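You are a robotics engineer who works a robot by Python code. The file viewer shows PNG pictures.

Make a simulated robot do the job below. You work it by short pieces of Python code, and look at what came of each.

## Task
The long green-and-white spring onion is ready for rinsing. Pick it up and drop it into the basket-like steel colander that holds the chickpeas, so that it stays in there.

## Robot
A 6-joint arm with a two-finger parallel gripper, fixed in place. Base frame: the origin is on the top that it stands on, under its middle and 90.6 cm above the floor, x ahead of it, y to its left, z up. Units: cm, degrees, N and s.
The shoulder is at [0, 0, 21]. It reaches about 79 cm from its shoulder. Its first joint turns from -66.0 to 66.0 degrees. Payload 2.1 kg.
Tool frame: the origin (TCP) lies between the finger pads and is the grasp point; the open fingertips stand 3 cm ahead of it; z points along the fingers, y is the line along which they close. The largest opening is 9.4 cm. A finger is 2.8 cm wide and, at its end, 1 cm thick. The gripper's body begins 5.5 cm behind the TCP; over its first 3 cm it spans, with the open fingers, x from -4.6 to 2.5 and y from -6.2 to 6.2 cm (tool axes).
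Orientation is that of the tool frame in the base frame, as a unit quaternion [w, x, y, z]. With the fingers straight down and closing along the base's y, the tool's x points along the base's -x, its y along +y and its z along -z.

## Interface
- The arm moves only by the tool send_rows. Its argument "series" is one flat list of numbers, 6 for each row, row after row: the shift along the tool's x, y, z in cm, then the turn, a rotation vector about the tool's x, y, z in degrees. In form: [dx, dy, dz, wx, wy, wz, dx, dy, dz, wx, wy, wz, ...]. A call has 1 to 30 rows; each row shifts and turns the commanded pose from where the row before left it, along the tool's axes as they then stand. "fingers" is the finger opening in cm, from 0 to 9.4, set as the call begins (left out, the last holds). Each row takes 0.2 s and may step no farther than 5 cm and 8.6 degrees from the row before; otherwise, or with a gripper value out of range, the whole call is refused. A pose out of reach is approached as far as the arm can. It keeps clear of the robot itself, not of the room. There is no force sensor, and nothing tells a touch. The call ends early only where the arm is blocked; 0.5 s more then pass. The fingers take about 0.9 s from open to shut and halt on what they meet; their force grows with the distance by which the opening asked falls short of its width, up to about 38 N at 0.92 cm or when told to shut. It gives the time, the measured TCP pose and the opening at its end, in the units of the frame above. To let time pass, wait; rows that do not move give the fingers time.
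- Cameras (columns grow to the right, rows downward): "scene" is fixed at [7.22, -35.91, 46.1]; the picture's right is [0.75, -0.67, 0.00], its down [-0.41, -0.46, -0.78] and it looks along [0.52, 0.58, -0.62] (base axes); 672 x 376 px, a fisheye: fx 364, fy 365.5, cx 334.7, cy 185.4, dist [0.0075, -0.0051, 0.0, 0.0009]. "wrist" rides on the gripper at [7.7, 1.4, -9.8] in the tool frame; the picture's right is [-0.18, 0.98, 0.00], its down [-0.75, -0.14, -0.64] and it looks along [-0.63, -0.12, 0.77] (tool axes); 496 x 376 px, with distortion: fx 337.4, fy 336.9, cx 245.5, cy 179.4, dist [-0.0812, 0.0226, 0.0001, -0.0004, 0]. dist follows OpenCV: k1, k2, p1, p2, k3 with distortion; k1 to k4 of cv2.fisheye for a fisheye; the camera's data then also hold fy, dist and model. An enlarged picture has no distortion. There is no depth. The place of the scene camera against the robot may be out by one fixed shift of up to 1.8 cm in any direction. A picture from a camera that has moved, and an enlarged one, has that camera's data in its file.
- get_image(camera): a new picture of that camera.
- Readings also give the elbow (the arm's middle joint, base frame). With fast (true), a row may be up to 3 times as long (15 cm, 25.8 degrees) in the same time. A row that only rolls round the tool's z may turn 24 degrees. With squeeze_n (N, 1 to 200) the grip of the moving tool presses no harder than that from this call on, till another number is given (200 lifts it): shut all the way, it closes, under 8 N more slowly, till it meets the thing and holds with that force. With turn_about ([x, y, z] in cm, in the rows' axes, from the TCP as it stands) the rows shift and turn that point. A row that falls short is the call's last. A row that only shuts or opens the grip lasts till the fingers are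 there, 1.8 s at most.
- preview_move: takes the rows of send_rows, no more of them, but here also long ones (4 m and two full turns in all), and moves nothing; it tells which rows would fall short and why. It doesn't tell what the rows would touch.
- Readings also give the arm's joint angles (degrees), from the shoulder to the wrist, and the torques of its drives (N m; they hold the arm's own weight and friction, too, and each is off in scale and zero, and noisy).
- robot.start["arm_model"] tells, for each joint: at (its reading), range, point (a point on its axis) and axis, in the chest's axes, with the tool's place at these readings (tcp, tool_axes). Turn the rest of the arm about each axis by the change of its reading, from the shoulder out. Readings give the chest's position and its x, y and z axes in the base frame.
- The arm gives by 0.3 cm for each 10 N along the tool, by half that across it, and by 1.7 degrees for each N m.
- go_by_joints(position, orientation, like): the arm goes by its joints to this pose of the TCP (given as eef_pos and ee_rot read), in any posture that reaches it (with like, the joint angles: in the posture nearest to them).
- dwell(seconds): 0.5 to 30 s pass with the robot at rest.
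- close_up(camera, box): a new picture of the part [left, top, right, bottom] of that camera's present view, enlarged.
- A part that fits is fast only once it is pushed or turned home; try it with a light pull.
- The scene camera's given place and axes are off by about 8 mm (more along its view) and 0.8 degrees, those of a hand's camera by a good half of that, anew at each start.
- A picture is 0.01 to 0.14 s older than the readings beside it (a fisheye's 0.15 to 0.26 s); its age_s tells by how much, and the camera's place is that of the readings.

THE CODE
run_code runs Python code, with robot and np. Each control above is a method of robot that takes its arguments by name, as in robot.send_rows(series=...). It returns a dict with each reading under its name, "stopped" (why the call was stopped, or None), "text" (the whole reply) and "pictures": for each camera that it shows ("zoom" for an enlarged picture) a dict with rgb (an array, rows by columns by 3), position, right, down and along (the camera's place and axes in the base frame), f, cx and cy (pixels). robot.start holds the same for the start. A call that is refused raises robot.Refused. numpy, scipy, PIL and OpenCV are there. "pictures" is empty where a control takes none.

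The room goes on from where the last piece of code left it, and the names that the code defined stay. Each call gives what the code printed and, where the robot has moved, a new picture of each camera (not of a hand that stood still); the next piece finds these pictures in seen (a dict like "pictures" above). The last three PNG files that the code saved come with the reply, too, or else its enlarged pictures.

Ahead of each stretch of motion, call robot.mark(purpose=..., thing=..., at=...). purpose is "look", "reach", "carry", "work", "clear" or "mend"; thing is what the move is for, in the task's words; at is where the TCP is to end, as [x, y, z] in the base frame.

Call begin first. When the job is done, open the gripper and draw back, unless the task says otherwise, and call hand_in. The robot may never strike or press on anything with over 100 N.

Request:
begin()

```text
The code runs in /workdir/runs/start0.
time_s: 0.0
eef_pos: [35.21, -5.3, 29.18]
ee_rot: [0.0, 0.0, 1.0, -0.001]
grip_width: 9.39
joint angles: [8.6, 1.8, 0.0, 83.8, 0.0, 90.0, -8.6]
joint torques: [0.29, -7.11, -0.4, -6.82, 0.01, -0.04, -0.03]
elbow: [0.81, -0.18, 45.79]
chest position: [-0.01, -0.03, 21.12]
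chest axes: [[1.0, 0.0, 0.0], [0.0, 1.0, 0.0], [0.0, 0.0, 1.0]]
at 0 s; pictures: scene, wrist
```

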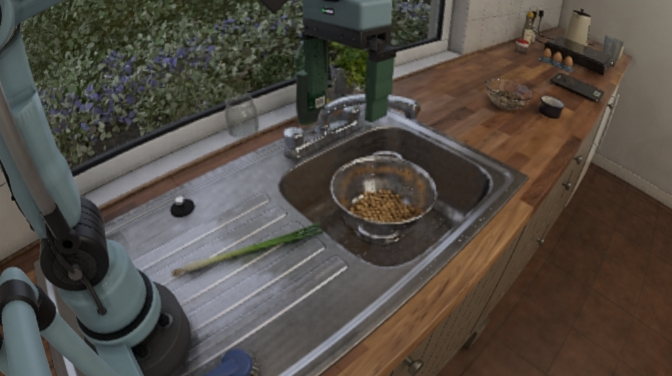

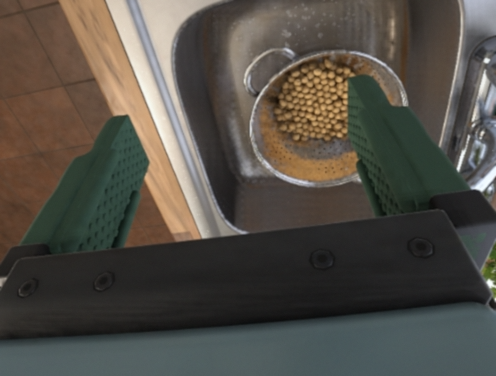

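```python
import numpy as np, cv2
from PIL import Image
print({k:v for k,v in robot.start.items() if k not in ('pictures',)})
for c,p in robot.start['pictures'].items():
    print(c,{k:v for k,v in p.items() if k!='rgb'})
z1=robot.close_up(camera='scene',box=[160,200,340,300])
z2=robot.close_up(camera='scene',box=[300,130,480,270])
for z in (z1,z2):
    print({k:v for k,v in z['pictures']['zoom'].items() if k!='rgb'},z['pictures']['zoom']['rgb'].shape)
Image.fromarray(z1['pictures']['zoom']['rgb']).save('z1.png')
Image.fromarray(z2['pictures']['zoom']['rgb']).save('z2.png')
Image.fromarray(robot.start['pictures']['scene']['rgb']).resize((1344,752),Image.LANCZOS).save('s.png')
```

```text
{'stopped': None, 'text': 'time_s: 0.0\neef_pos: [35.21, -5.3, 29.18]\nee_rot: [0.0, 0.0, 1.0, -0.001]\ngrip_width: 9.39\njoint angles: [8.6, 1.8, 0.0, 83.8, 0.0, 90.0, -8.6]\njoint torques: [0.29, -7.11, -0.4, -6.82, 0.01, -0.04, -0.03]\nelbow: [0.81, -0.18, 45.79]\nchest position: [-0.01, -0.03, 21.12]\nchest axes: [[1.0, 0.0, 0.0], [0.0, 1.0, 0.0], [0.0, 0.0, 1.0]]', 'time_s': 0.0, 'eef_pos': [35.21, -5.3, 29.18], 'ee_rot': [0.0, 0.0, 1.0, -0.001], 'grip_width': 9.39, 'joint angles': [8.6, 1.8, 0.0, 83.8, 0.0, 90.0, -8.6], 'joint torques': [0.29, -7.11, -0.4, -6.82, 0.01, -0.04, -0.03], 'elbow': [0.81, -0.18, 45.79], 'chest position': [-0.01, -0.03, 21.12], 'chest axes': [[1.0, 0.0, 0.0], [0.0, 1.0, 0.0], [0.0, 0.0, 1.0]], 'arm_model': {'at': [8.58, 1.85, 0.0, 83.79, 0.0, 89.98, -8.58], 'range': [[-64.0, 64.0], [-52.0, 84.0], [0.0, 0.0], [28.0, 167.0], [-164.0, 164.0], [-115.0, 115.0], [-172.0, 172.0]], 'point': [[0.0, 0.0, -11.0], [0.0, 0.0, 0.0], [0.24, -0.04, 7.5], [0.8, -0.12, 24.99], [25.37, -3.83, 27.69], [35.26, -5.32, 27.69], [35.26, -5.32, 21.59]], 'axis': [[0.0, 0.0, -1.0],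 [0.0, 0.0, 0.0], [0.0, 0.0, 0.0], [0.0, 0.0, 0.0], [0.9888, -0.1492, 0.0], [0.1492, 0.9888, 0.0001], [0.0003, 0.0, -1.0]], 'slides': [False, False, False, False, False, False, False], 'tcp': [35.27, -5.32, 8.09], 'tool_axes': [[-1.0, 0.0, -0.0003], [0.0, 1.0, 0.0], [0.0003, 0.0, -1.0]]}}
scene {'position': array([  7.22, -35.91,  46.1 ]), 'right': array([ 0.7463, -0.6656,  0.    ]), 'down': array([-0.4133, -0.4635, -0.7838]), 'along': array([ 0.5216,  0.585 , -0.621 ]), 'f': 364.0, 'cx': 334.7, 'cy': 185.4, 'fy': 365.5, 'dist': array([ 0.0075, -0.0051,  0.    ,  0.0009]), 'model': 'fisheye', 'age_s': 0.23}
wrist {'position': array([27.61, -3.99, 38.97]), 'right': array([0.1843, 0.9829, 0.0018]), 'down': array([ 0.7536, -0.1424,  0.6417]), 'along': array([ 0.631 , -0.117 , -0.7669]), 'f': 337.4, 'cx': 245.5, 'cy': 179.4, 'fy': 336.9, 'dist': array([-0.0812,  0.0226,  0.0001, -0.0004,  0.    ]), 'model': 'radial', 'age_s': 0.049}
{'position': array([  7.22, -35.91,  46.1 ]), 'right': array([ 0.7463, -0.6656,  0.    ]), 'down': array([-0.4133, -0.4635, -0.7838]), 'along': array([ 0.5216,  0.585 , -0.621 ]), 'f': 1212.0, 'cx': 653.4, 'cy': 98.4, 'age_s': 0.23} (672, 672, 3)
{'position': array([  7.22, -35.91,  46.1 ]), 'right': array([ 0.7463, -0.6656,  0.    ]), 'down': array([-0.4133, -0.4635, -0.7838]), 'along': array([ 0.5216,  0.585 , -0.621 ]), 'f': 1275.8, 'cx': 124.1, 'cy': 280.0, 'age_s': 0.23} (672, 672, 3)
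at 0 s; pictures: z1.png, z2.png, s.png
```

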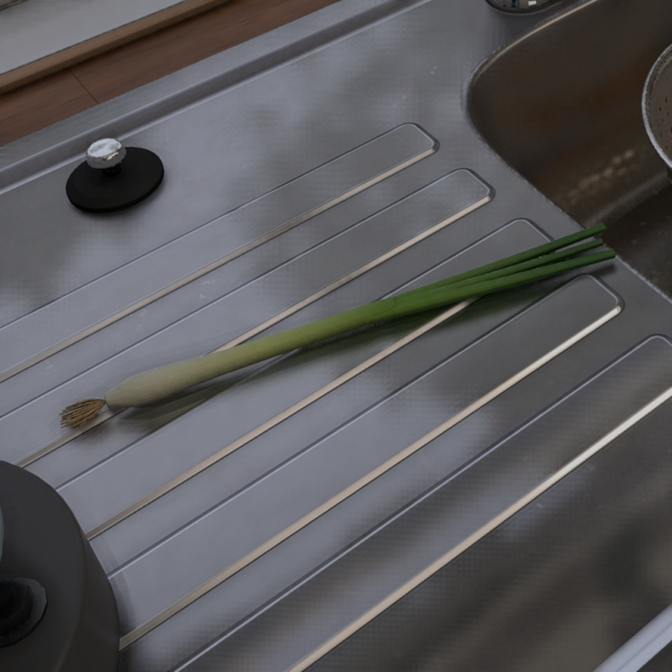

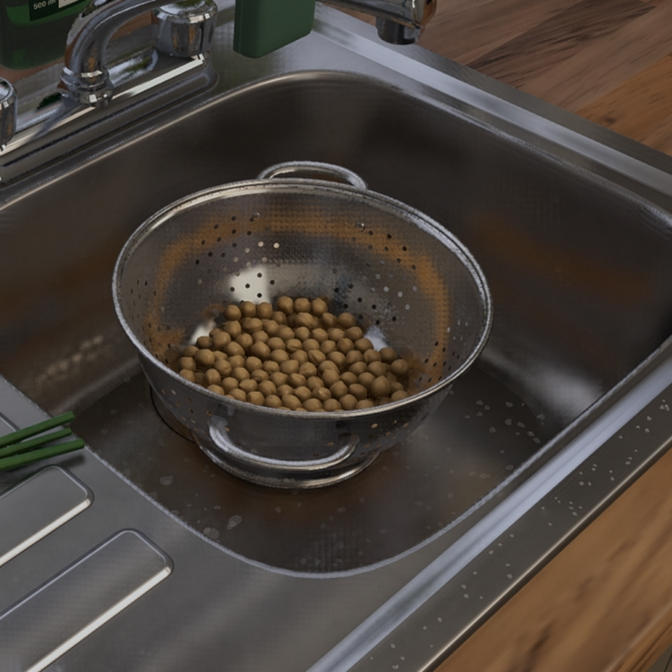

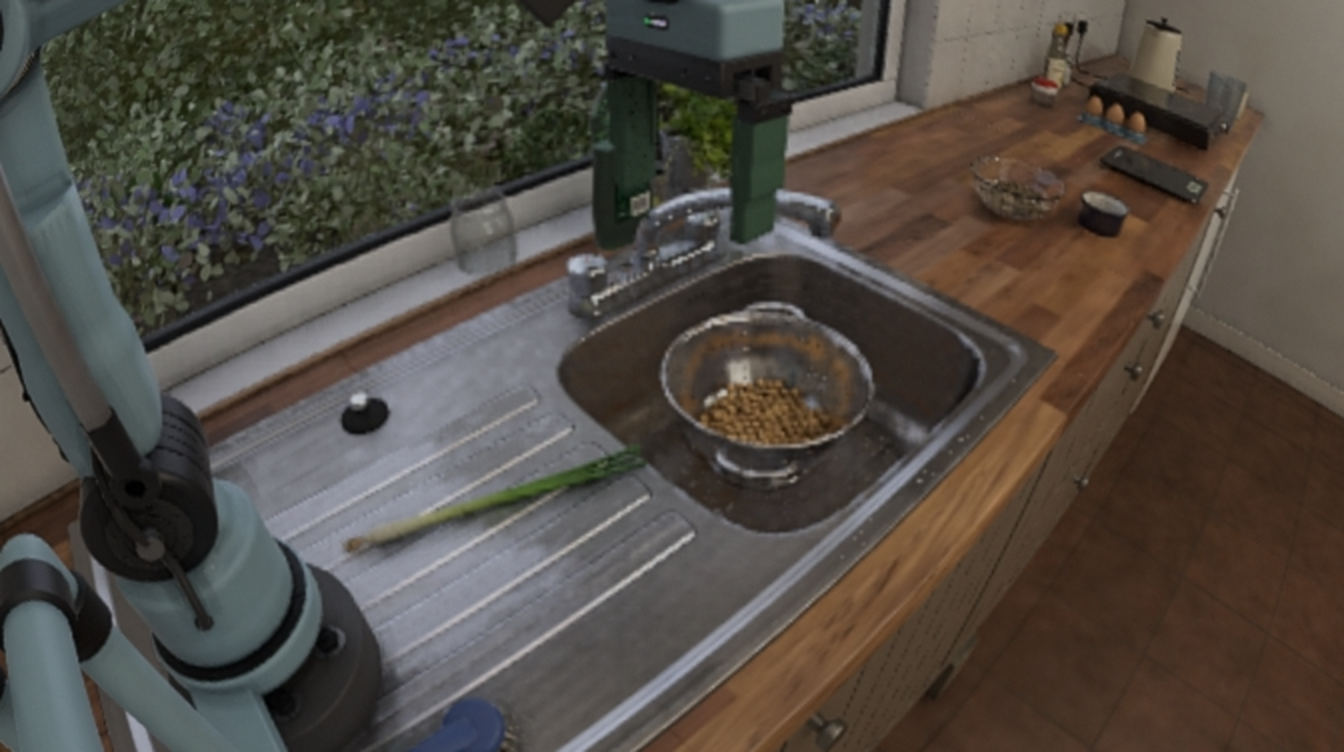

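```python
def ray(p,u,v):
    if 'dist' in p and p.get('model')=='fisheye':
        K=np.array([[p['f'],0,p['cx']],[0,p['fy'],p['cy']],[0,0,1]])
        x,y=cv2.fisheye.undistortPoints(np.array([[[u,v]]],float),K,np.array(p['dist'],float))[0,0]
    elif 'dist' in p:
        K=np.array([[p['f'],0,p['cx']],[0,p['fy'],p['cy']],[0,0,1]])
        x,y=cv2.undistortPoints(np.array([[[u,v]]],float),K,np.array(p['dist'],float))[0,0]
    else:
        x,y=(u-p['cx'])/p['f'],(v-p['cy'])/p['f']
    d=p['right']*x+p['down']*y+p['along']
    return np.array(p['position']),d/np.linalg.norm(d)
def onz(p,u,v,z):
    o,d=ray(p,u,v); return o+d*(z-o[2])/d[2]
def proj(p,P):
    q=np.array(P,float)-p['position']; c=np.array([q@p['right'],q@p['down'],q@p['along']])
    if 'dist' in p:
        K=np.array([[p['f'],0,p['cx']],[0,p['fy'],p['cy']],[0,0,1]])
        if p['model']=='fisheye':
            return cv2.fisheye.projectPoints(c.reshape(1,1,3),np.zeros(3),np.zeros(3),K,np.array(p['dist'],float))[0].ravel()
        return cv2.projectPoints(c.reshape(1,3),np.zeros(3),np.zeros(3),K,np.array(p['dist'],float))[0].ravel()
    return np.array([c[0]/c[2]*p['f']+p['cx'],c[1]/c[2]*p['f']+p['cy']])
def tri(rs):
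    A=np.zeros((3,3));b=np.zeros(3)
    for o,d in rs:
        M=np.eye(3)-np.outer(d,d);A+=M;b+=M@o
    P=np.linalg.solve(A,b)
    return P,[np.linalg.norm(np.cross(P-o,d)) for o,d in rs]
Z1=z1['pictures']['zoom'];Z2=z2['pictures']['zoom']
for n,uv in dict(root=(62,418),bulb0=(107,399),bulb=(140,388),w=(220,363),mid=(300,337),fork=(390,308),tip1=(605,228),tip2=(601,243),tip3=(614,254)).items():
    print(n,onz(Z1,*uv,1.0).round(1))
z3=robot.close_up(camera='wrist',box=[220,20,430,230]);Z3=z3['pictures']['zoom']
Image.fromarray(Z3['rgb']).save('z3.png')
print({k:v for k,v in Z3.items() if k!='rgb'})
z4=robot.close_up(camera='scene',box=[270,70,440,190]);Z4=z4['pictures']['zoom']
Image.fromarray(Z4['rgb']).save('z4.png')
z5=robot.close_up(camera='wrist',box=[300,0,496,260]);Z5=z5['pictures']['zoom']
Image.fromarray(Z5['rgb']).save('z5.png')
```

```text
root [9.9 7.  1. ]
bulb0 [11.8  6.7  1. ]
bulb [13.2  6.3  1. ]
w [16.6  5.2  1. ]
mid [20.2  4.1  1. ]
fork [24.4  2.8  1. ]
tip1 [35.9  0.1  1. ]
tip2 [35.  -0.7  1. ]
tip3 [35.  -1.7  1. ]
{'position': array([27.61, -3.99, 38.97]), 'right': array([0.1843, 0.9829, 0.0018]), 'down': array([ 0.7536, -0.1424,  0.6417]), 'along': array([ 0.631 , -0.117 , -0.7669]), 'f': 580.3, 'cx': 105.0, 'cy': 285.7, 'age_s': 0.049}
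at 0 s; pictures: z3.png, z4.png, z5.png
```

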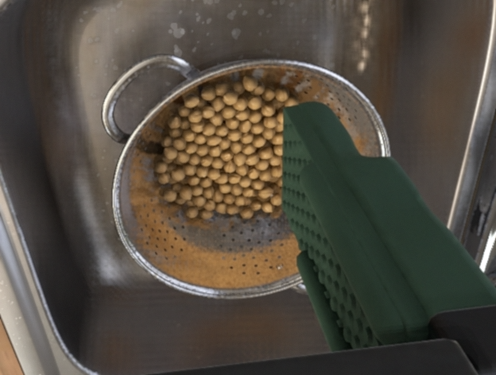

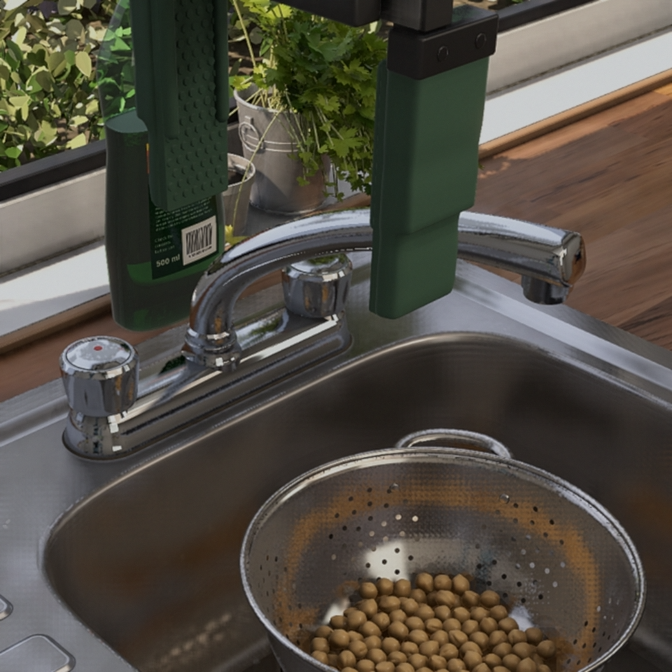

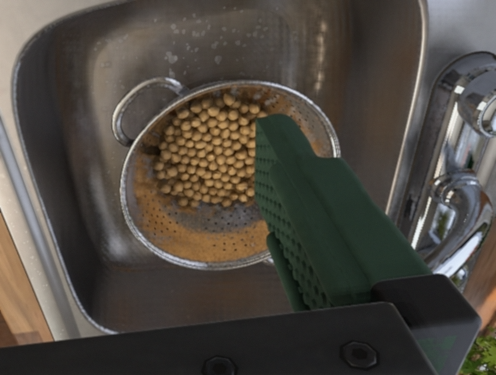

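```python
from scipy.optimize import least_squares
rimS=[(112,280),(122,248),(150,217),(200,192),(260,180),(320,181),(380,196),(440,227),(478,266),(492,310),(484,345),(455,378),(400,405),(330,417),(270,413),(210,395),(160,365),(125,325)]
rimW=[(113,195),(120,160),(140,122),(170,92),(210,69),(260,60),(310,66),(350,86),(378,118),(388,150),(120,235),(145,268),(185,290),(230,297),(270,293)]
def res(x):
    r=[]
    for p,pts in ((Z2,rimS),(Z3,rimW)):
        for uv in pts:
            P=onz(p,*uv,x[2]); r.append(np.hypot(*(P[:2]-x[:2]))-x[3])
    return r
s=least_squares(res,[48,0,0,10]);print(s.x,np.round(s.fun,2))
for z in (-6,-4,-2,0,2):
    for p,pts in ((Z2,rimS),(Z3,rimW)):
        f=least_squares(lambda x:[np.hypot(*(onz(p,*uv,z)[:2]-x[:2]))-x[2] for uv in pts],[48,0,10]);print(z,f.x.round(2),np.std(f.fun).round(3))
# sink rim
for uv in [(100,455),(200,540),(320,577),(420,545),(550,450),(670,350),(600,180),(420,90),(310,70),(220,95),(0,200)]:
    print('sinkS',onz(Z2,*uv,0).round(1))
for uv in [(12,85),(30,40),(80,10),(30,180),(75,300),(110,332),(420,20),(415,120),(390,220)]:
    print('sinkW',onz(Z5,*uv,0).round(1))
print('tap base',onz(Z4,212,385,1.5), tri([ray(Z4,210,340),ray(Z5,440,195)]))
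for z in (8,10,12,14,16,18): print(z,onz(Z4,545,298,z).round(1),onz(Z4,340,210,z).round(1))
print('fingers',proj(Z4,[35.21,-5.3-4.7-.5,26.18]),proj(Z4,[35.21,-5.3+4.7+.5,26.18]))
```

```text
[55.14135724  2.72435234 -2.4850246  11.3362113 ] [-0.52 -0.44 -0.28 -0.08  0.24  0.55  0.61  0.72  0.78  0.74  0.65  0.46
  0.2   0.04 -0.11 -0.35 -0.59 -0.68 -0.36 -0.15  0.17  0.4   0.59  0.49
  0.42  0.35  0.31  0.22 -0.57 -0.88 -1.08 -1.05 -0.78]
-6 [59.27  5.18 12.28] 0.056
-6 [56.67  3.56 12.03] 0.088
-4 [57.27  3.6  11.81] 0.053
-4 [55.38  3.22 11.5 ] 0.084
-2 [55.27  2.02 11.34] 0.051
-2 [54.09  2.89 10.96] 0.08
0 [53.28  0.44 10.86] 0.049
0 [52.8   2.55 10.43] 0.077
2 [51.28 -1.13 10.39] 0.047
2 [51.5   2.22  9.89] 0.073
sinkS [35.7 -2.1  0. ]
sinkS [35.7 -9.3  0. ]
sinkS [ 38.2 -14.4   0. ]
sinkS [ 43.  -16.2   0. ]
sinkS [ 52.7 -16.8   0. ]
sinkS [ 64.  -16.8   0. ]
sinkS [75.8 -5.2  0. ]
sinkS [76.4  9.8  0. ]
sinkS [72.7 17.   0. ]
sinkS [65.2 18.8  0. ]
sinkS [45.5 18.8  0. ]
sinkW [ 39.3 -14.8   0. ]
sinkW [ 36.2 -12.3   0. ]
sinkW [34.9 -7.9  0. ]
sinkW [ 48.3 -16.1  -0. ]
sinkW [ 64.9 -15.7   0. ]
sinkW [ 71.3 -12.7   0. ]
sinkW [40.4 17.6  0. ]
sinkW [48.8 19.1  0. ]
sinkW [59.7 19.   0. ]
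tap base [54.23912395 20.66678055  1.5       ] (array([53.01979314, 19.26380731,  5.75346746]), [np.float64(0.02166483299277313), np.float64(0.021664832992772384)])
8 [68.5  6.8  8. ] [68.1 23.7  8. ]
10 [65.3  4.6 10. ] [64.9 20.6 10. ]
12 [62.1  2.3 12. ] [61.7 17.4 12. ]
14 [58.8  0.1 14. ] [58.5 14.3 14. ]
16 [55.6 -2.2 16. ] [55.3 11.2 16. ]
18 [52.4 -4.4 18. ] [52.1  8.  18. ]
fingers [382.17059482 304.10327334] [169.1090493  199.11694596]
at 0 s; pictures: none, as the robot has not moved
```

```python
from scipy.spatial.transform import Rotation as Rot, Slerp
def q2R(q): return Rot.from_quat([q[1],q[2],q[3],q[0]])
R0=q2R([0,0,1,0])
def ori(yaw,pitch=0):  # pitch>0: fingers point outward, the robot-side end goes down
    return Rot.from_euler('z',yaw,degrees=True)*Rot.from_euler('y',-pitch,degrees=True)*R0
def rows_from(poses):
    out=[]
    for (p,R),(p2,R2) in zip(poses[:-1],poses[1:]):
        out+=list(R.inv().apply(np.array(p2)-np.array(p)))+list((R.inv()*R2).as_rotvec(degrees=True))
    return [float(x) for x in out]
cur=(np.array(robot.start['eef_pos']),q2R(robot.start['ee_rot']))
for gx in (19.5,21.5):
    gy=4.8-(gx-20.5)*0.3
    ps=[cur,([gx+1,gy,12],ori(-16.5)),([gx,gy,3.1],ori(-16.5)),([gx+2,gy,12],ori(-16.5)),([50,3,8],ori(-25,15)),([53,3,-2],ori(-25,24))]
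    print(robot.preview_move(series=rows_from(ps))['text'])
# spout: which vertical plane agrees with both cameras
base=np.array([53.0,19.8,0])
sp=[(210,300),(228,268),(262,245),(340,226),(460,232),(565,255),(545,300)]
im=Z5['rgb'].copy()
for th,col in ((-30,(255,0,0)),(-45,(0,255,0)),(-60,(0,0,255)),(-75,(255,255,0))):
    n=np.array([-np.sin(np.radians(th)),np.cos(np.radians(th)),0]);pts=[]
    for uv in sp:
        o,d=ray(Z4,uv[0]-26,uv[1]);P=o+d*((base-o)@n)/(d@n);pts.append(P)
    print(th,np.round(pts,1).tolist())
    cv2.polylines(im,[np.int32([proj(Z5,P) for P in pts])],False,col,1)
Image.fromarray(im).resize((992,752),Image.LANCZOS).save('sp.png')
```

```text
every row is in reach
every row is in reach
-30 [[52.0, 20.4, 8.3], [53.0, 19.8, 10.3], [54.7, 18.8, 11.5], [58.7, 16.5, 12.2], [65.0, 12.9, 11.2], [71.0, 9.4, 9.0], [70.2, 9.9, 6.1]]
-45 [[52.2, 20.6, 8.2], [53.0, 19.8, 10.2], [54.4, 18.4, 11.7], [57.5, 15.3, 13.0], [62.3, 10.5, 12.8], [66.5, 6.3, 11.6], [66.0, 6.8, 8.7]]
-60 [[52.4, 20.9, 8.0], [53.0, 19.8, 10.2], [54.0, 18.0, 12.0], [56.3, 14.1, 13.8], [59.6, 8.3, 14.4], [62.5, 3.4, 14.0], [62.1, 4.0, 11.2]]
-75 [[52.6, 21.2, 7.8], [53.0, 19.8, 10.2], [53.6, 17.5, 12.3], [54.9, 12.7, 14.7], [56.7, 5.9, 16.2], [58.2, 0.4, 16.4], [58.0, 1.0, 13.8]]
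at 0 s; pictures: scene, wrist, sp.png
```

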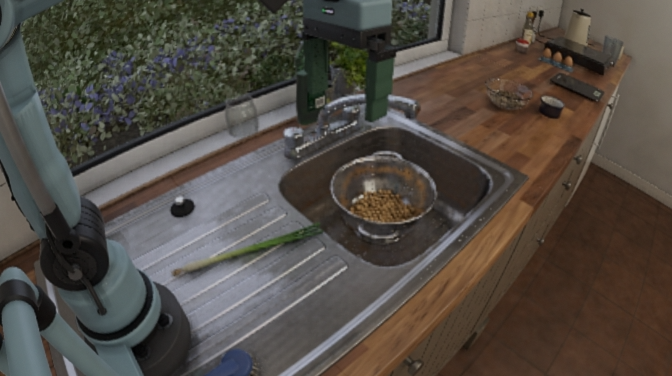

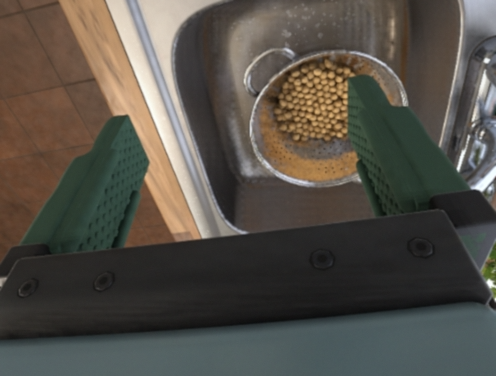

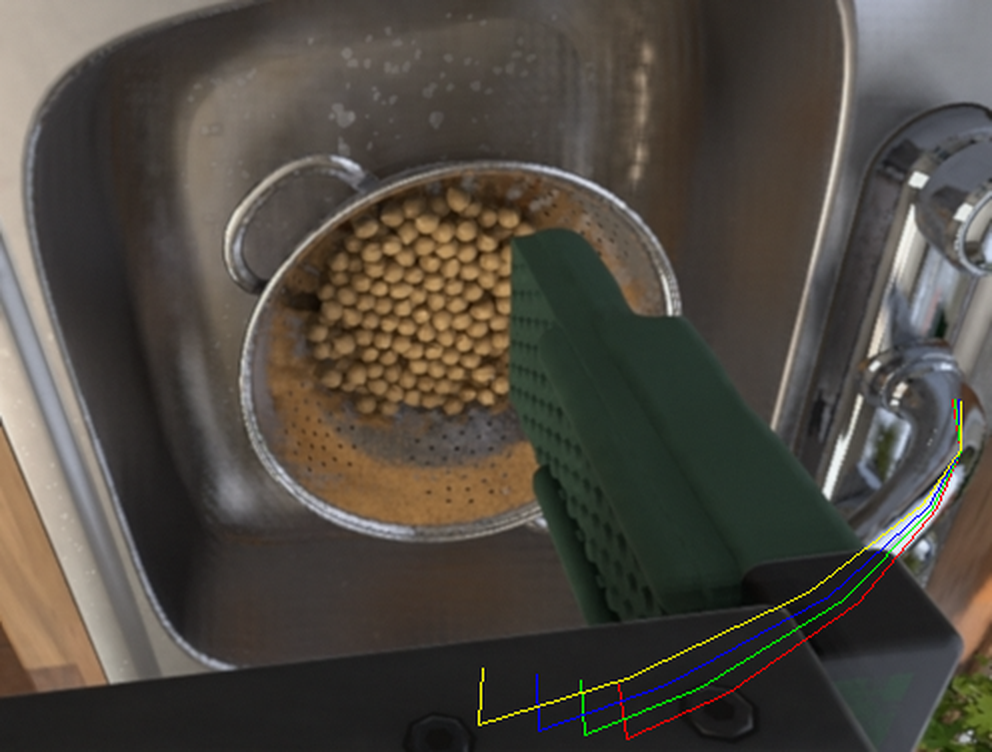

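```python
cmd=[cur[0].copy(),cur[1]]
def smooth(n):
    t=np.linspace(0,1,n+1); return t*t*(3-2*t)
def bez(ps,t):
    ps=[np.array(p,float) for p in ps]
    while len(ps)>1: ps=[a*(1-t)+b*t for a,b in zip(ps[:-1],ps[1:])]
    return ps[0]
def plan(ctrl,R2,n):
    sl=Slerp([0,1],Rot.concatenate([cmd[1],R2]))
    return [(bez([cmd[0]]+ctrl,t),sl(t)) for t in smooth(n)]
def run(poses,**kw):
    r=robot.send_rows(series=rows_from(poses),**kw)
    cmd[0],cmd[1]=np.array(poses[-1][0],float),poses[-1][1]
    print(r['text'],r['stopped']); return r
robot.mark(purpose='reach',thing='spring onion',at=[20.8,4.7,9.5])
r=run(plan([[22,4,22],[20.8,4.7,9.5]],ori(-16.5),11),fingers=5.0)
```

```text
time_s: 2.8
eef_pos: [20.78, 4.72, 9.42]
ee_rot: [0.0, 0.143, 0.99, -0.001]
grip_width: 5.0
joint angles: [-12.8, -19.0, 0.0, 128.5, -0.1, 90.1, 29.4]
joint torques: [0.46, -2.37, -0.27, -5.39, 0.06, -0.08, -0.08]
elbow: [-8.28, -1.68, 44.75]
joints allow a turn about the tool's z of: [140.0, -200.0]
chest position: [-0.01, -0.03, 21.12]
chest axes: [[1.0, 0.0, 0.0], [0.0, 1.0, 0.0], [0.0, 0.0, 1.0]] None
at 3 s; pictures: scene, wrist
```

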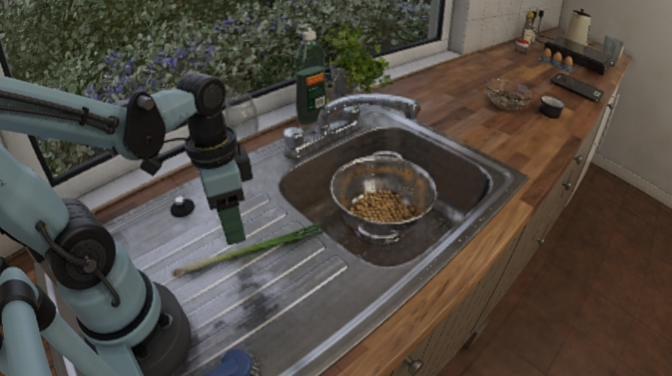

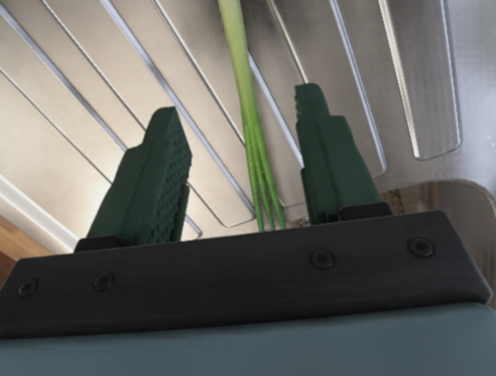

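```python
W1=seen['wrist'];S1=seen['scene']
Z6=robot.close_up(camera='wrist',box=[130,0,400,240])['pictures']['zoom']
Z7=robot.close_up(camera='scene',box=[165,170,335,300])['pictures']['zoom']
Image.fromarray(Z6['rgb']).resize((992,752),Image.LANCZOS).save('z6.png');Image.fromarray(Z7['rgb']).save('z7.png')
Image.fromarray(W1['rgb']).resize((1488,1128),Image.LANCZOS).save('w1.png')
print(Z6['rgb'].shape,{k:v for k,v in Z6.items() if k!='rgb'})
for uv in [(229,2),(238,45),(247,95),(255,140),(271,228)]:
    print(uv,[onz(W1,*uv,z).round(2) for z in (0.5,1.0,1.5)])
```

```text
(375, 496, 3) {'position': array([13.98,  8.36, 19.28]), 'right': array([ 0.4558,  0.8901, -0.0025]), 'down': array([ 0.683 , -0.3481,  0.642 ]), 'along': array([ 0.5706, -0.2945, -0.7666]), 'f': 509.3, 'cx': 216.6, 'cy': 281.7, 'age_s': 0.024}
(229, 2) [array([17.02,  5.8 ,  0.5 ]), array([16.94,  5.87,  1.  ]), array([16.86,  5.94,  1.5 ])]
(238, 45) [array([19.19,  5.18,  0.5 ]), array([19.05,  5.26,  1.  ]), array([18.91,  5.35,  1.5 ])]
(247, 95) [array([22.09,  4.26,  0.5 ]), array([21.87,  4.37,  1.  ]), array([21.65,  4.47,  1.5 ])]
(255, 140) [array([25.21,  3.26,  0.5 ]), array([24.91,  3.4 ,  1.  ]), array([24.61,  3.53,  1.5 ])]
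(271, 228) [array([33.59,  0.63,  0.5 ]), array([33.07,  0.84,  1.  ]), array([32.55,  1.04,  1.5 ])]
at 3 s; pictures: z6.png, z7.png, w1.png
```

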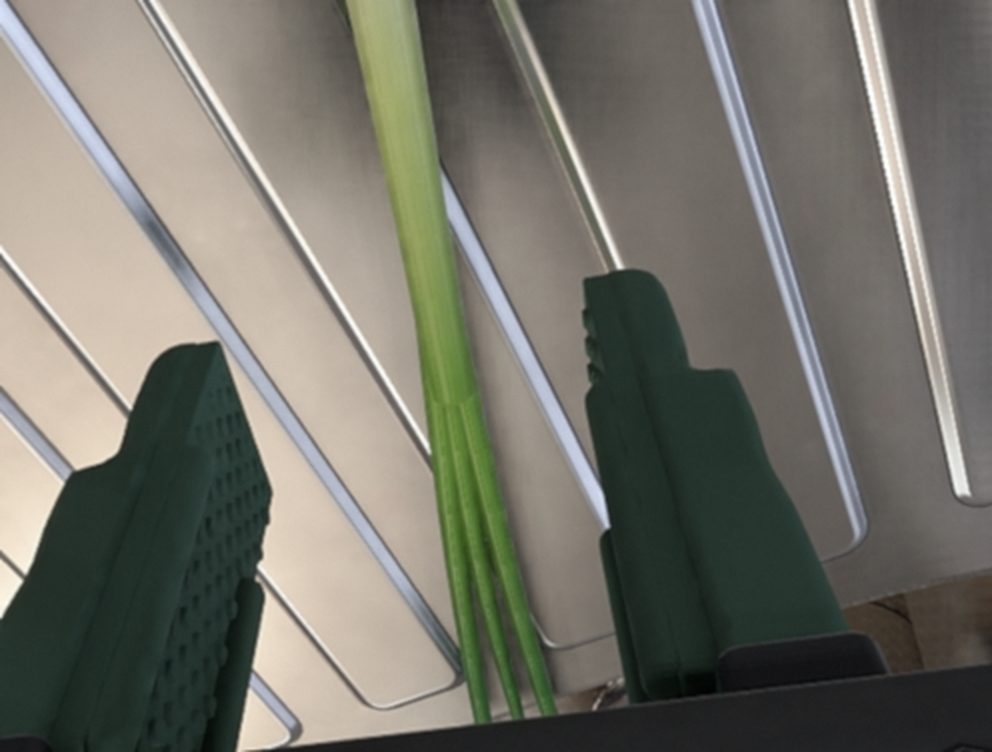

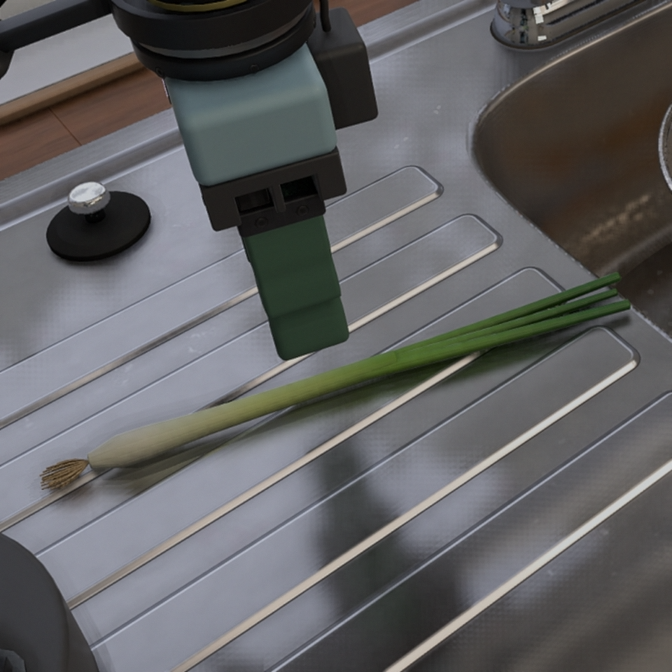

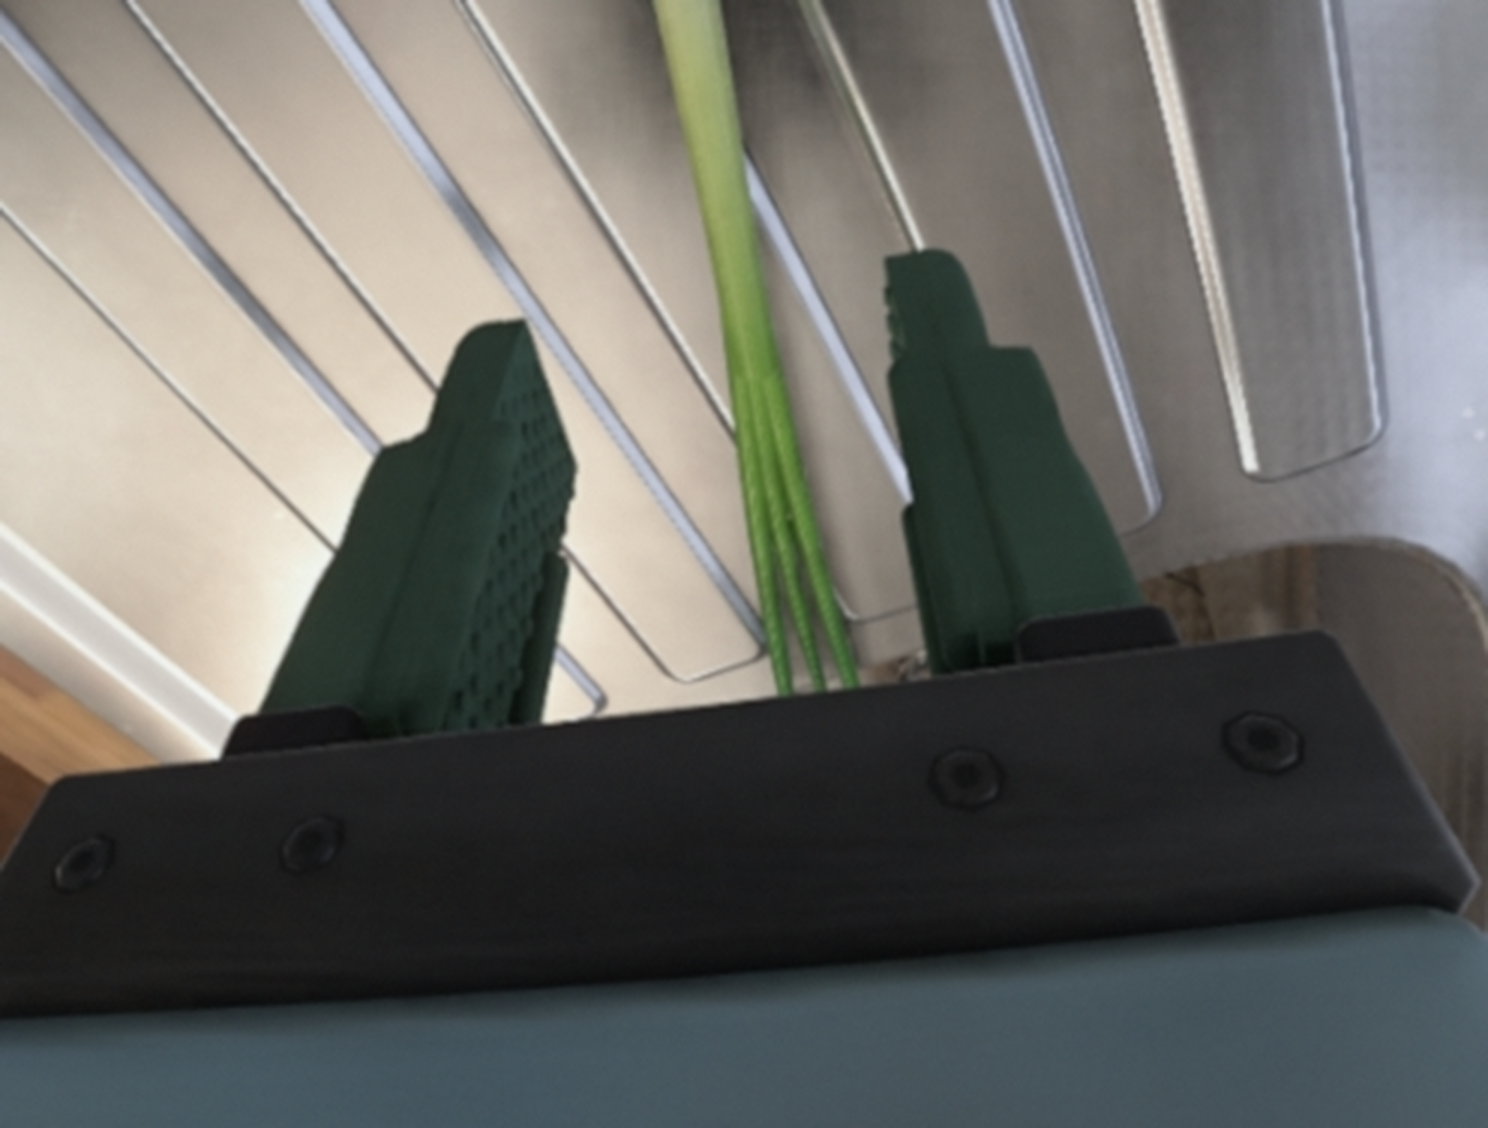

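```python
P=np.array(r['eef_pos']);R=q2R(r['ee_rot'])
for sx in (1.3,-1.3):
    Q=P+R.apply([sx,-3.4,3]);print('near tip outer',sx,Q.round(2),proj(Z7,Q).round(0))
for sx in (1.3,-1.3):
  for sy in (2.5,-2.5):
    Q=P+R.apply([sx,sy,3]);print('inner tips',sx,sy,(proj(Z6,Q)*2).round(0))
pairs=dict(fork=((396,358),(452/2,402/2)),rib1=((441,194),None),rib2=((499,245),None))
print('fork',tri([ray(Z7,396,358),ray(Z6,226,201)]))
print('rib1 near corner',tri([ray(Z7,438,192),ray(W1,1255/3,472/3)]))
print('rib1 far corner',tri([ray(Z7,415,167),ray(W1,1378/3,432/3)]))
print('rib2 far corner',tri([ray(Z7,470,215),ray(W1,1152/3,512/3)]))
print('rib3 far corner',tri([ray(Z7,532,268),ray(W1,852/3,615/3)]))
print('rib4 near corner',tri([ray(Z7,636,360),ray(W1,682/3,678/3)]))
for a,b in (((348,5),(417,5)),((385,170),(440,170)),((410,300),(462,300)),((427,400),(478,400))):
    print('width',np.linalg.norm(onz(Z6,a[0]/2,a[1]/2,1)-onz(Z6,b[0]/2,b[1]/2,1)).round(2),((onz(Z6,a[0]/2,a[1]/2,1)+onz(Z6,b[0]/2,b[1]/2,1))/2).round(2))
```

```text
near tip outer 1.3 [18.57  1.82  6.43] [263. 358.]
near tip outer -1.3 [21.06  1.09  6.43] [327. 338.]
inner tips 1.3 2.5 [590. 290.]
inner tips 1.3 -2.5 [233. 352.]
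inner tips -1.3 2.5 [605. 449.]
inner tips -1.3 -2.5 [284. 499.]
fork (array([24.70596665,  3.45070809,  0.14675241]), [np.float64(0.3126717999622409), np.float64(0.3126717999622404)])
rib1 near corner (array([33.64360984, 13.42154668, -1.14608278]), [np.float64(0.3303207275396639), np.float64(0.3303207275396797)])
rib1 far corner (array([34.19181744, 16.67493518, -1.61294606]), [np.float64(0.30192213842838983), np.float64(0.3019221384283877)])
rib2 far corner (array([33.89407073, 10.72218724, -1.2571443 ]), [np.float64(0.3643073580901127), np.float64(0.3643073580901132)])
rib3 far corner (array([32.14262542,  2.82389475,  1.04853229]), [np.float64(0.7740635496072671), np.float64(0.7740635496072761)])
rib4 near corner (array([33.72778562, -3.42788063, -1.08528509]), [np.float64(0.3677065393199373), np.float64(0.367706539319936)])
width 1.11 [16.82  5.94  1.  ]
width 0.97 [19.34  5.15  1.  ]
width 1.0 [21.73  4.4   1.  ]
width 1.05 [23.85  3.7   1.  ]
at 3 s; pictures: none, as the robot has not moved
```

```python
W0=robot.start['pictures']['wrist']
T0=(np.array(robot.start['eef_pos']),q2R(robot.start['ee_rot']));T1=(P.copy(),R)
def adj(p,d):  # d: shift (camera axes, cm), turn (camera axes, deg)
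    M=np.array([p['right'],p['down'],p['along']]).T
    M2=M@Rot.from_rotvec(d[3:],degrees=True).as_matrix()
    q=dict(p);q['position']=p['position']+M@d[:3];q['right'],q['down'],q['along']=M2.T;return q
def ang(p,uv,X):
    o,d=ray(p,*uv);v=X-o;v/=np.linalg.norm(v);e=v-d
    return [np.degrees(e@p['right']),np.degrees(e@p['down'])]
pts=[((396,358),(Z6,(226,201)),[24.3,3.5,1]),((438,192),(W1,(1255/3,472/3)),[33,13,0]),((415,167),(W1,(1378/3,432/3)),[33,16,0]),((470,215),(W1,(1152/3,512/3)),[33,10,0]),((636,360),(W1,(682/3,678/3)),[33,-3,0]),((604,328),(W1,(762/3,650/3)),[33,0,0])]
sinkS=[(Z2,uv) for uv in [(100,455),(200,540),(320,577),(420,545),(550,450),(670,350),(600,180),(420,90),(310,70),(220,95),(0,200)]]
def res(x):
    ds,dw=x[:6],x[6:12];c=x[12:16];X=x[16:].reshape(-1,3)
    r=list(ds/np.array([.6,.6,.9,.6,.6,.6]))+list(dw/np.array([.3,.3,.4,.35,.35,.35]))
    for (s,(w,uv),_),Xi in zip(pts,X):
        r+=list(np.array(ang(adj(Z7,ds),s,Xi))/0.15)+list(np.array(ang(adj(w,dw),uv,Xi))/0.25)
    r+=list((X[1:,2]-X[1:,2].mean())/0.1)
    for cam,T,loc,uv in ((Z7,T1,[1.35,-3.4,3],(280,360)),(Z7,T1,[-1.35,-3.4,3],(348,340)),(Z4,T0,[1.35,-5.6,3],(390,318)),(Z4,T0,[-1.35,-5.6,3],(452,292)),(Z4,T0,[1.35,4.7,3],(167,211)),(Z4,T0,[-1.35,4.7,3],(228,188))):
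        r+=list(np.array(ang(adj(cam,ds),uv,T[0]+T[1].apply(loc)))/0.2)
    for cam,T,loc,uv in ((Z6,T1,[1.35,2.5,3],(585/2,278/2)),(Z6,T1,[1.35,-2.5,3],(218/2,342/2)),(Z6,T1,[-1.35,-2.5,3],(272/2,492/2)),(Z3,T0,[1.35,4.7,3],(284,108))):
        r+=list(np.array(ang(adj(cam,dw),uv,T[0]+T[1].apply(loc)))/0.4)
    for p,ps in ((adj(Z2,ds),rimS),(adj(Z3,dw),rimW)):
        for uv in ps: r.append((np.hypot(*(onz(p,*uv,c[2])[:2]-c[:2]))-c[3])/0.2)
    return np.array(r)
s=least_squares(res,np.r_[np.zeros(12),54,3,-2,11,np.ravel([p[2] for p in pts])])
print(s.x[:6].round(2),s.x[6:12].round(2),s.x[12:16].round(2));print(s.x[16:].reshape(-1,3).round(2),np.std(s.fun))
C=np.linalg.inv(s.jac.T@s.jac);print(np.sqrt(np.diag(C))[12:].round(2))
ds,dw=s.x[:6],s.x[6:12]
for n,uv in dict(root=(62,418),bulb0=(107,399),bulb=(140,388),w=(220,363),mid=(300,337),fork=(390,308),tip1=(605,228),tip2=(601,243),tip3=(614,254)).items():
    print(n,onz(adj(Z1,ds),*uv,s.x[18]).round(1))
for uv in [(229,2),(238,45),(247,95),(255,140)]: print(onz(adj(W1,dw),*uv,s.x[18]).round(2))
```

```text
[-0.56 -0.29  0.64 -0.38 -0.33  0.17] [ 0.17  0.09 -0.18 -0.26  0.06 -0.02] [55.18  3.32 -3.06 11.37]
[[24.26  3.69  0.75]
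 [32.88 13.35 -0.44]
 [33.09 16.28 -0.47]
 [33.05 10.7  -0.45]
 [33.07 -3.03 -0.45]
 [33.15 -0.45 -0.47]] 0.3940706977606777
[0.37 0.22 0.38 0.11 0.15 0.11 0.23 0.21 0.17 0.19 0.22 0.19 0.19 0.2
 0.15 0.18 0.18 0.15 0.17 0.18 0.14 0.17]
root [9.4 7.9 0.8]
bulb0 [11.3  7.5  0.8]
bulb [12.7  7.1  0.8]
w [16.1  6.   0.8]
mid [19.7  4.9  0.8]
fork [23.9  3.6  0.8]
tip1 [35.3  0.8  0.8]
tip2 [34.4  0.1  0.8]
tip3 [34.4 -1.   0.8]
[17.14  5.95  0.75]
[19.3   5.33  0.75]
[22.2   4.41  0.75]
[25.34  3.41  0.75]
at 3 s; pictures: none, as the robot has not moved
```

```python
robot.mark(purpose='reach',thing='spring onion',at=[20.4,4.9,3.15])
r=run(plan([[20.4,4.9,6.5],[20.4,4.9,3.15]],ori(-16.8),6),fingers=3.6)
Za=robot.close_up(camera='scene',box=[200,215,300,290])['pictures']['zoom']
Zb=robot.close_up(camera='wrist',box=[130,0,400,240])['pictures']['zoom']
Image.fromarray(Za['rgb']).save('za.png');Image.fromarray(Zb['rgb']).resize((992,752),Image.LANCZOS).save('zb.png')
```

```text
time_s: 4.4
eef_pos: [20.41, 4.82, 3.04]
ee_rot: [0.0, 0.143, 0.99, -0.001]
grip_width: 3.61
joint angles: [-13.6, 4.5, 0.0, 158.8, -0.1, 90.1, 30.1]
joint torques: [0.61, -3.82, -0.26, -3.21, 0.03, -0.04, -0.04]
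elbow: [1.92, 0.43, 46.04]
joints allow a turn about the tool's z of: [140.0, -200.0]
chest position: [-0.01, -0.03, 21.12]
chest axes: [[1.0, 0.0, 0.0], [0.0, 1.0, 0.0], [0.0, 0.0, 1.0]] None
at 4 s; pictures: scene, wrist, za.png, zb.png
```

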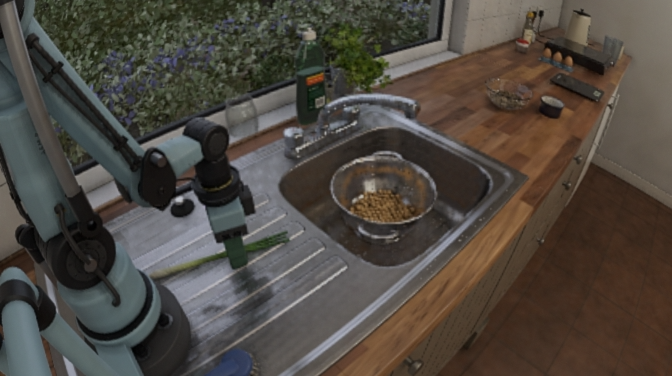

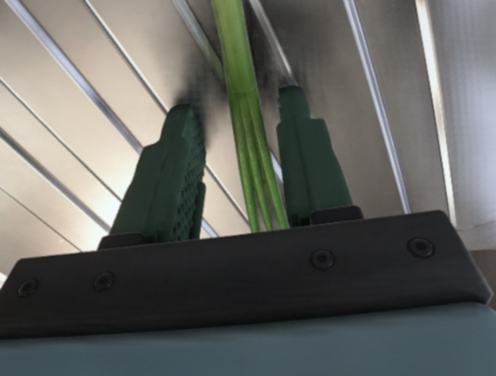

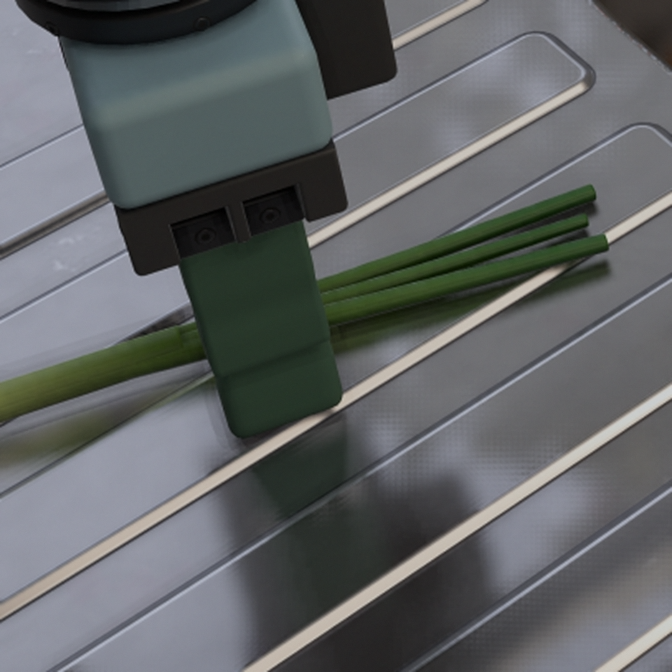

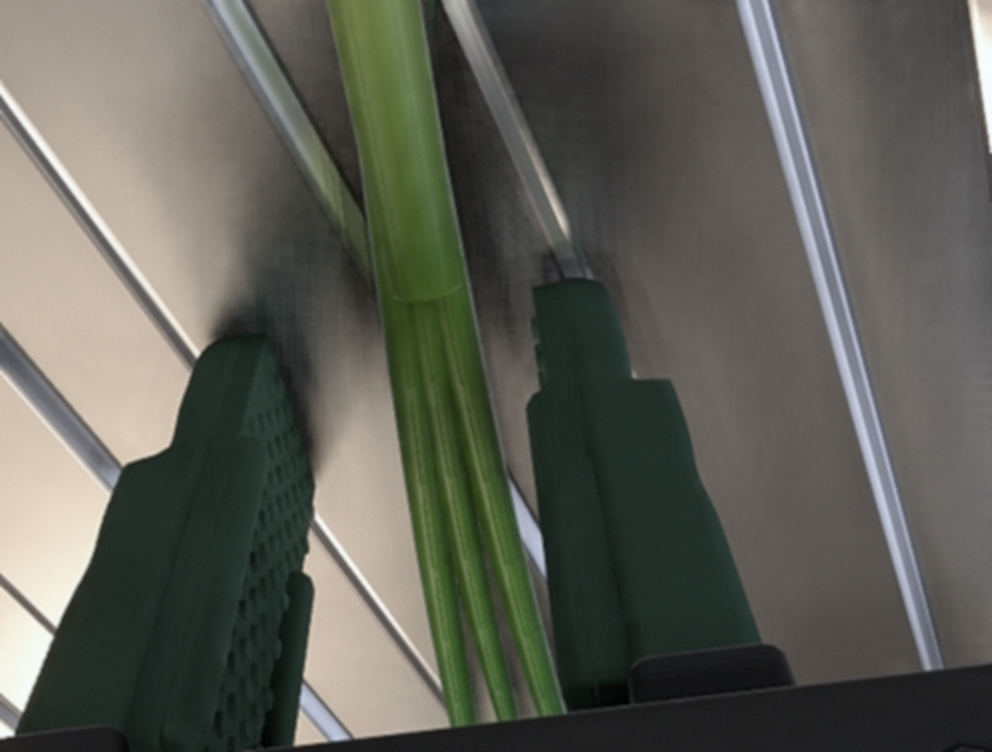

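```python
S2=robot.get_image(camera='scene')['pictures']['scene']
Zc=robot.close_up(camera='scene',box=[120,200,320,320])['pictures']['zoom']
Zd=robot.close_up(camera='scene',box=[125,240,205,310])['pictures']['zoom']
Image.fromarray(Zc['rgb']).save('zc.png');Image.fromarray(Zd['rgb']).save('zd.png')
print('fork',tri([ray(adj(Za,ds),186,343),ray(adj(Zb,dw),213,148)]))
for uv in [(592,192),(586,220),(604,243),(186,343),(5,402)]: print(onz(adj(Za,ds),*uv,0.7).round(2))
for uv in [(376,3),(405,150),(426,296),(460,500),(503,715)]: print(onz(adj(Zb,dw),uv[0]/2,uv[1]/2,0.7).round(2))
```

```text
fork (array([18.72358615,  5.81209798,  0.69948454]), [np.float64(0.08379031679373988), np.float64(0.08379031679373794)])
[29.76  3.1   0.7 ]
[29.01  2.34  0.7 ]
[28.88  1.31  0.7 ]
[18.64  5.77  0.7 ]
[14.26  7.1   0.7 ]
[15.55  6.9   0.7 ]
[17.06  6.45  0.7 ]
[18.81  5.82  0.7 ]
[21.97  4.75  0.7 ]
[26.69  3.31  0.7 ]
at 4 s; pictures: zc.png, zd.png
```

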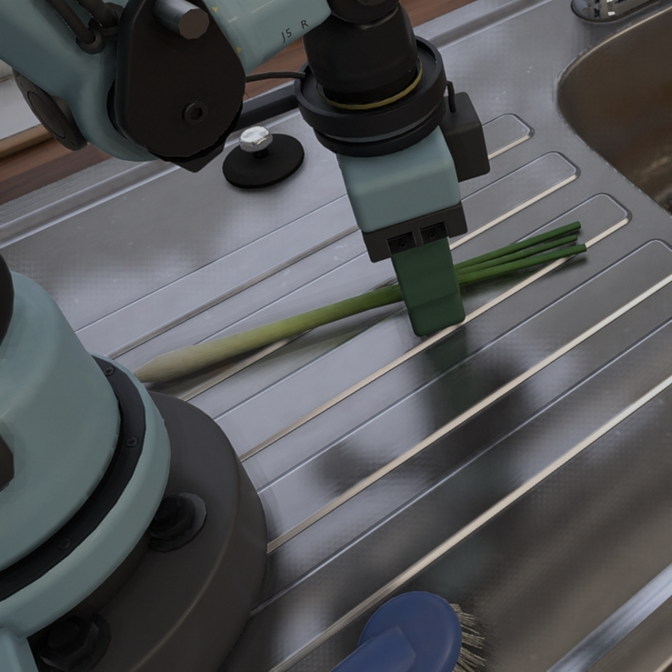

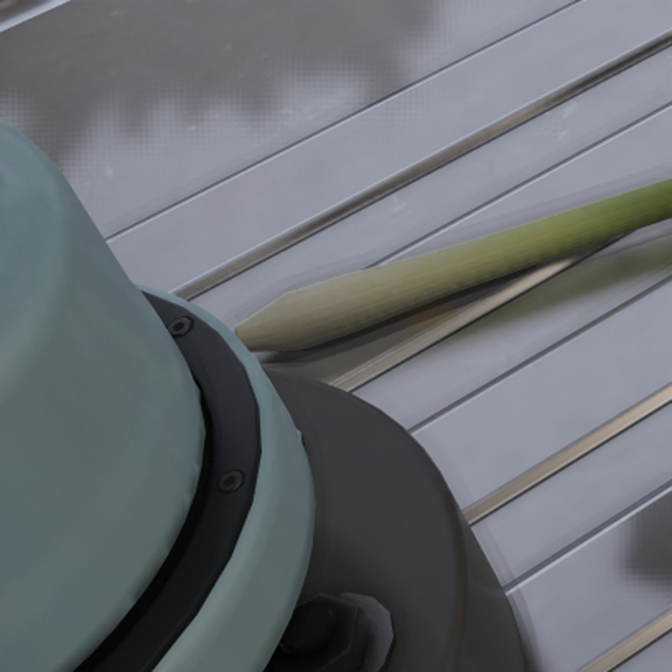

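```python
Rg=ori(-17.5,-10)
F=np.array([15.8,6.8,0.36]);G=F-Rg.apply([0,0,3]);print(G)
ps=plan([cmd[0]+[-0.8,0.6,1.3],G+[0.5,-0.15,1.3],G],Rg,7)
pv=robot.preview_move(series=rows_from(ps))['text'];print(pv)
if 'every row is in reach' in pv:
    robot.mark(purpose='mend',thing='spring onion',at=[float(x) for x in G])
    r=run(ps)
    Za=robot.close_up(camera='scene',box=[150,215,300,310])['pictures']['zoom']
    Zb=robot.close_up(camera='wrist',box=[130,0,400,240])['pictures']['zoom']
    Image.fromarray(Za['rgb']).save('za.png');Image.fromarray(Zb['rgb']).resize((992,752),Image.LANCZOS).save('zb.png')
```

```text
[16.29683363  6.64334896  3.31442326]
every row is in reach
time_s: 6.1
eef_pos: [16.27, 6.69, 3.17]
ee_rot: [-0.084, 0.151, 0.985, 0.016]
grip_width: 3.61
joint angles: [-15.7, 3.4, 0.0, 159.5, 5.7, 98.1, 33.5]
joint torques: [-0.11, -3.69, -0.39, -3.41, 0.17, 0.08, 0.0]
elbow: [1.44, 0.29, 46.08]
joints allow a turn about the tool's z of: [130.0, -200.0]
chest position: [-0.01, -0.03, 21.12]
chest axes: [[1.0, 0.0, 0.0], [0.0, 1.0, 0.0], [0.0, 0.0, 1.0]] None
at 6 s; pictures: scene, wrist, za.png, zb.png
```

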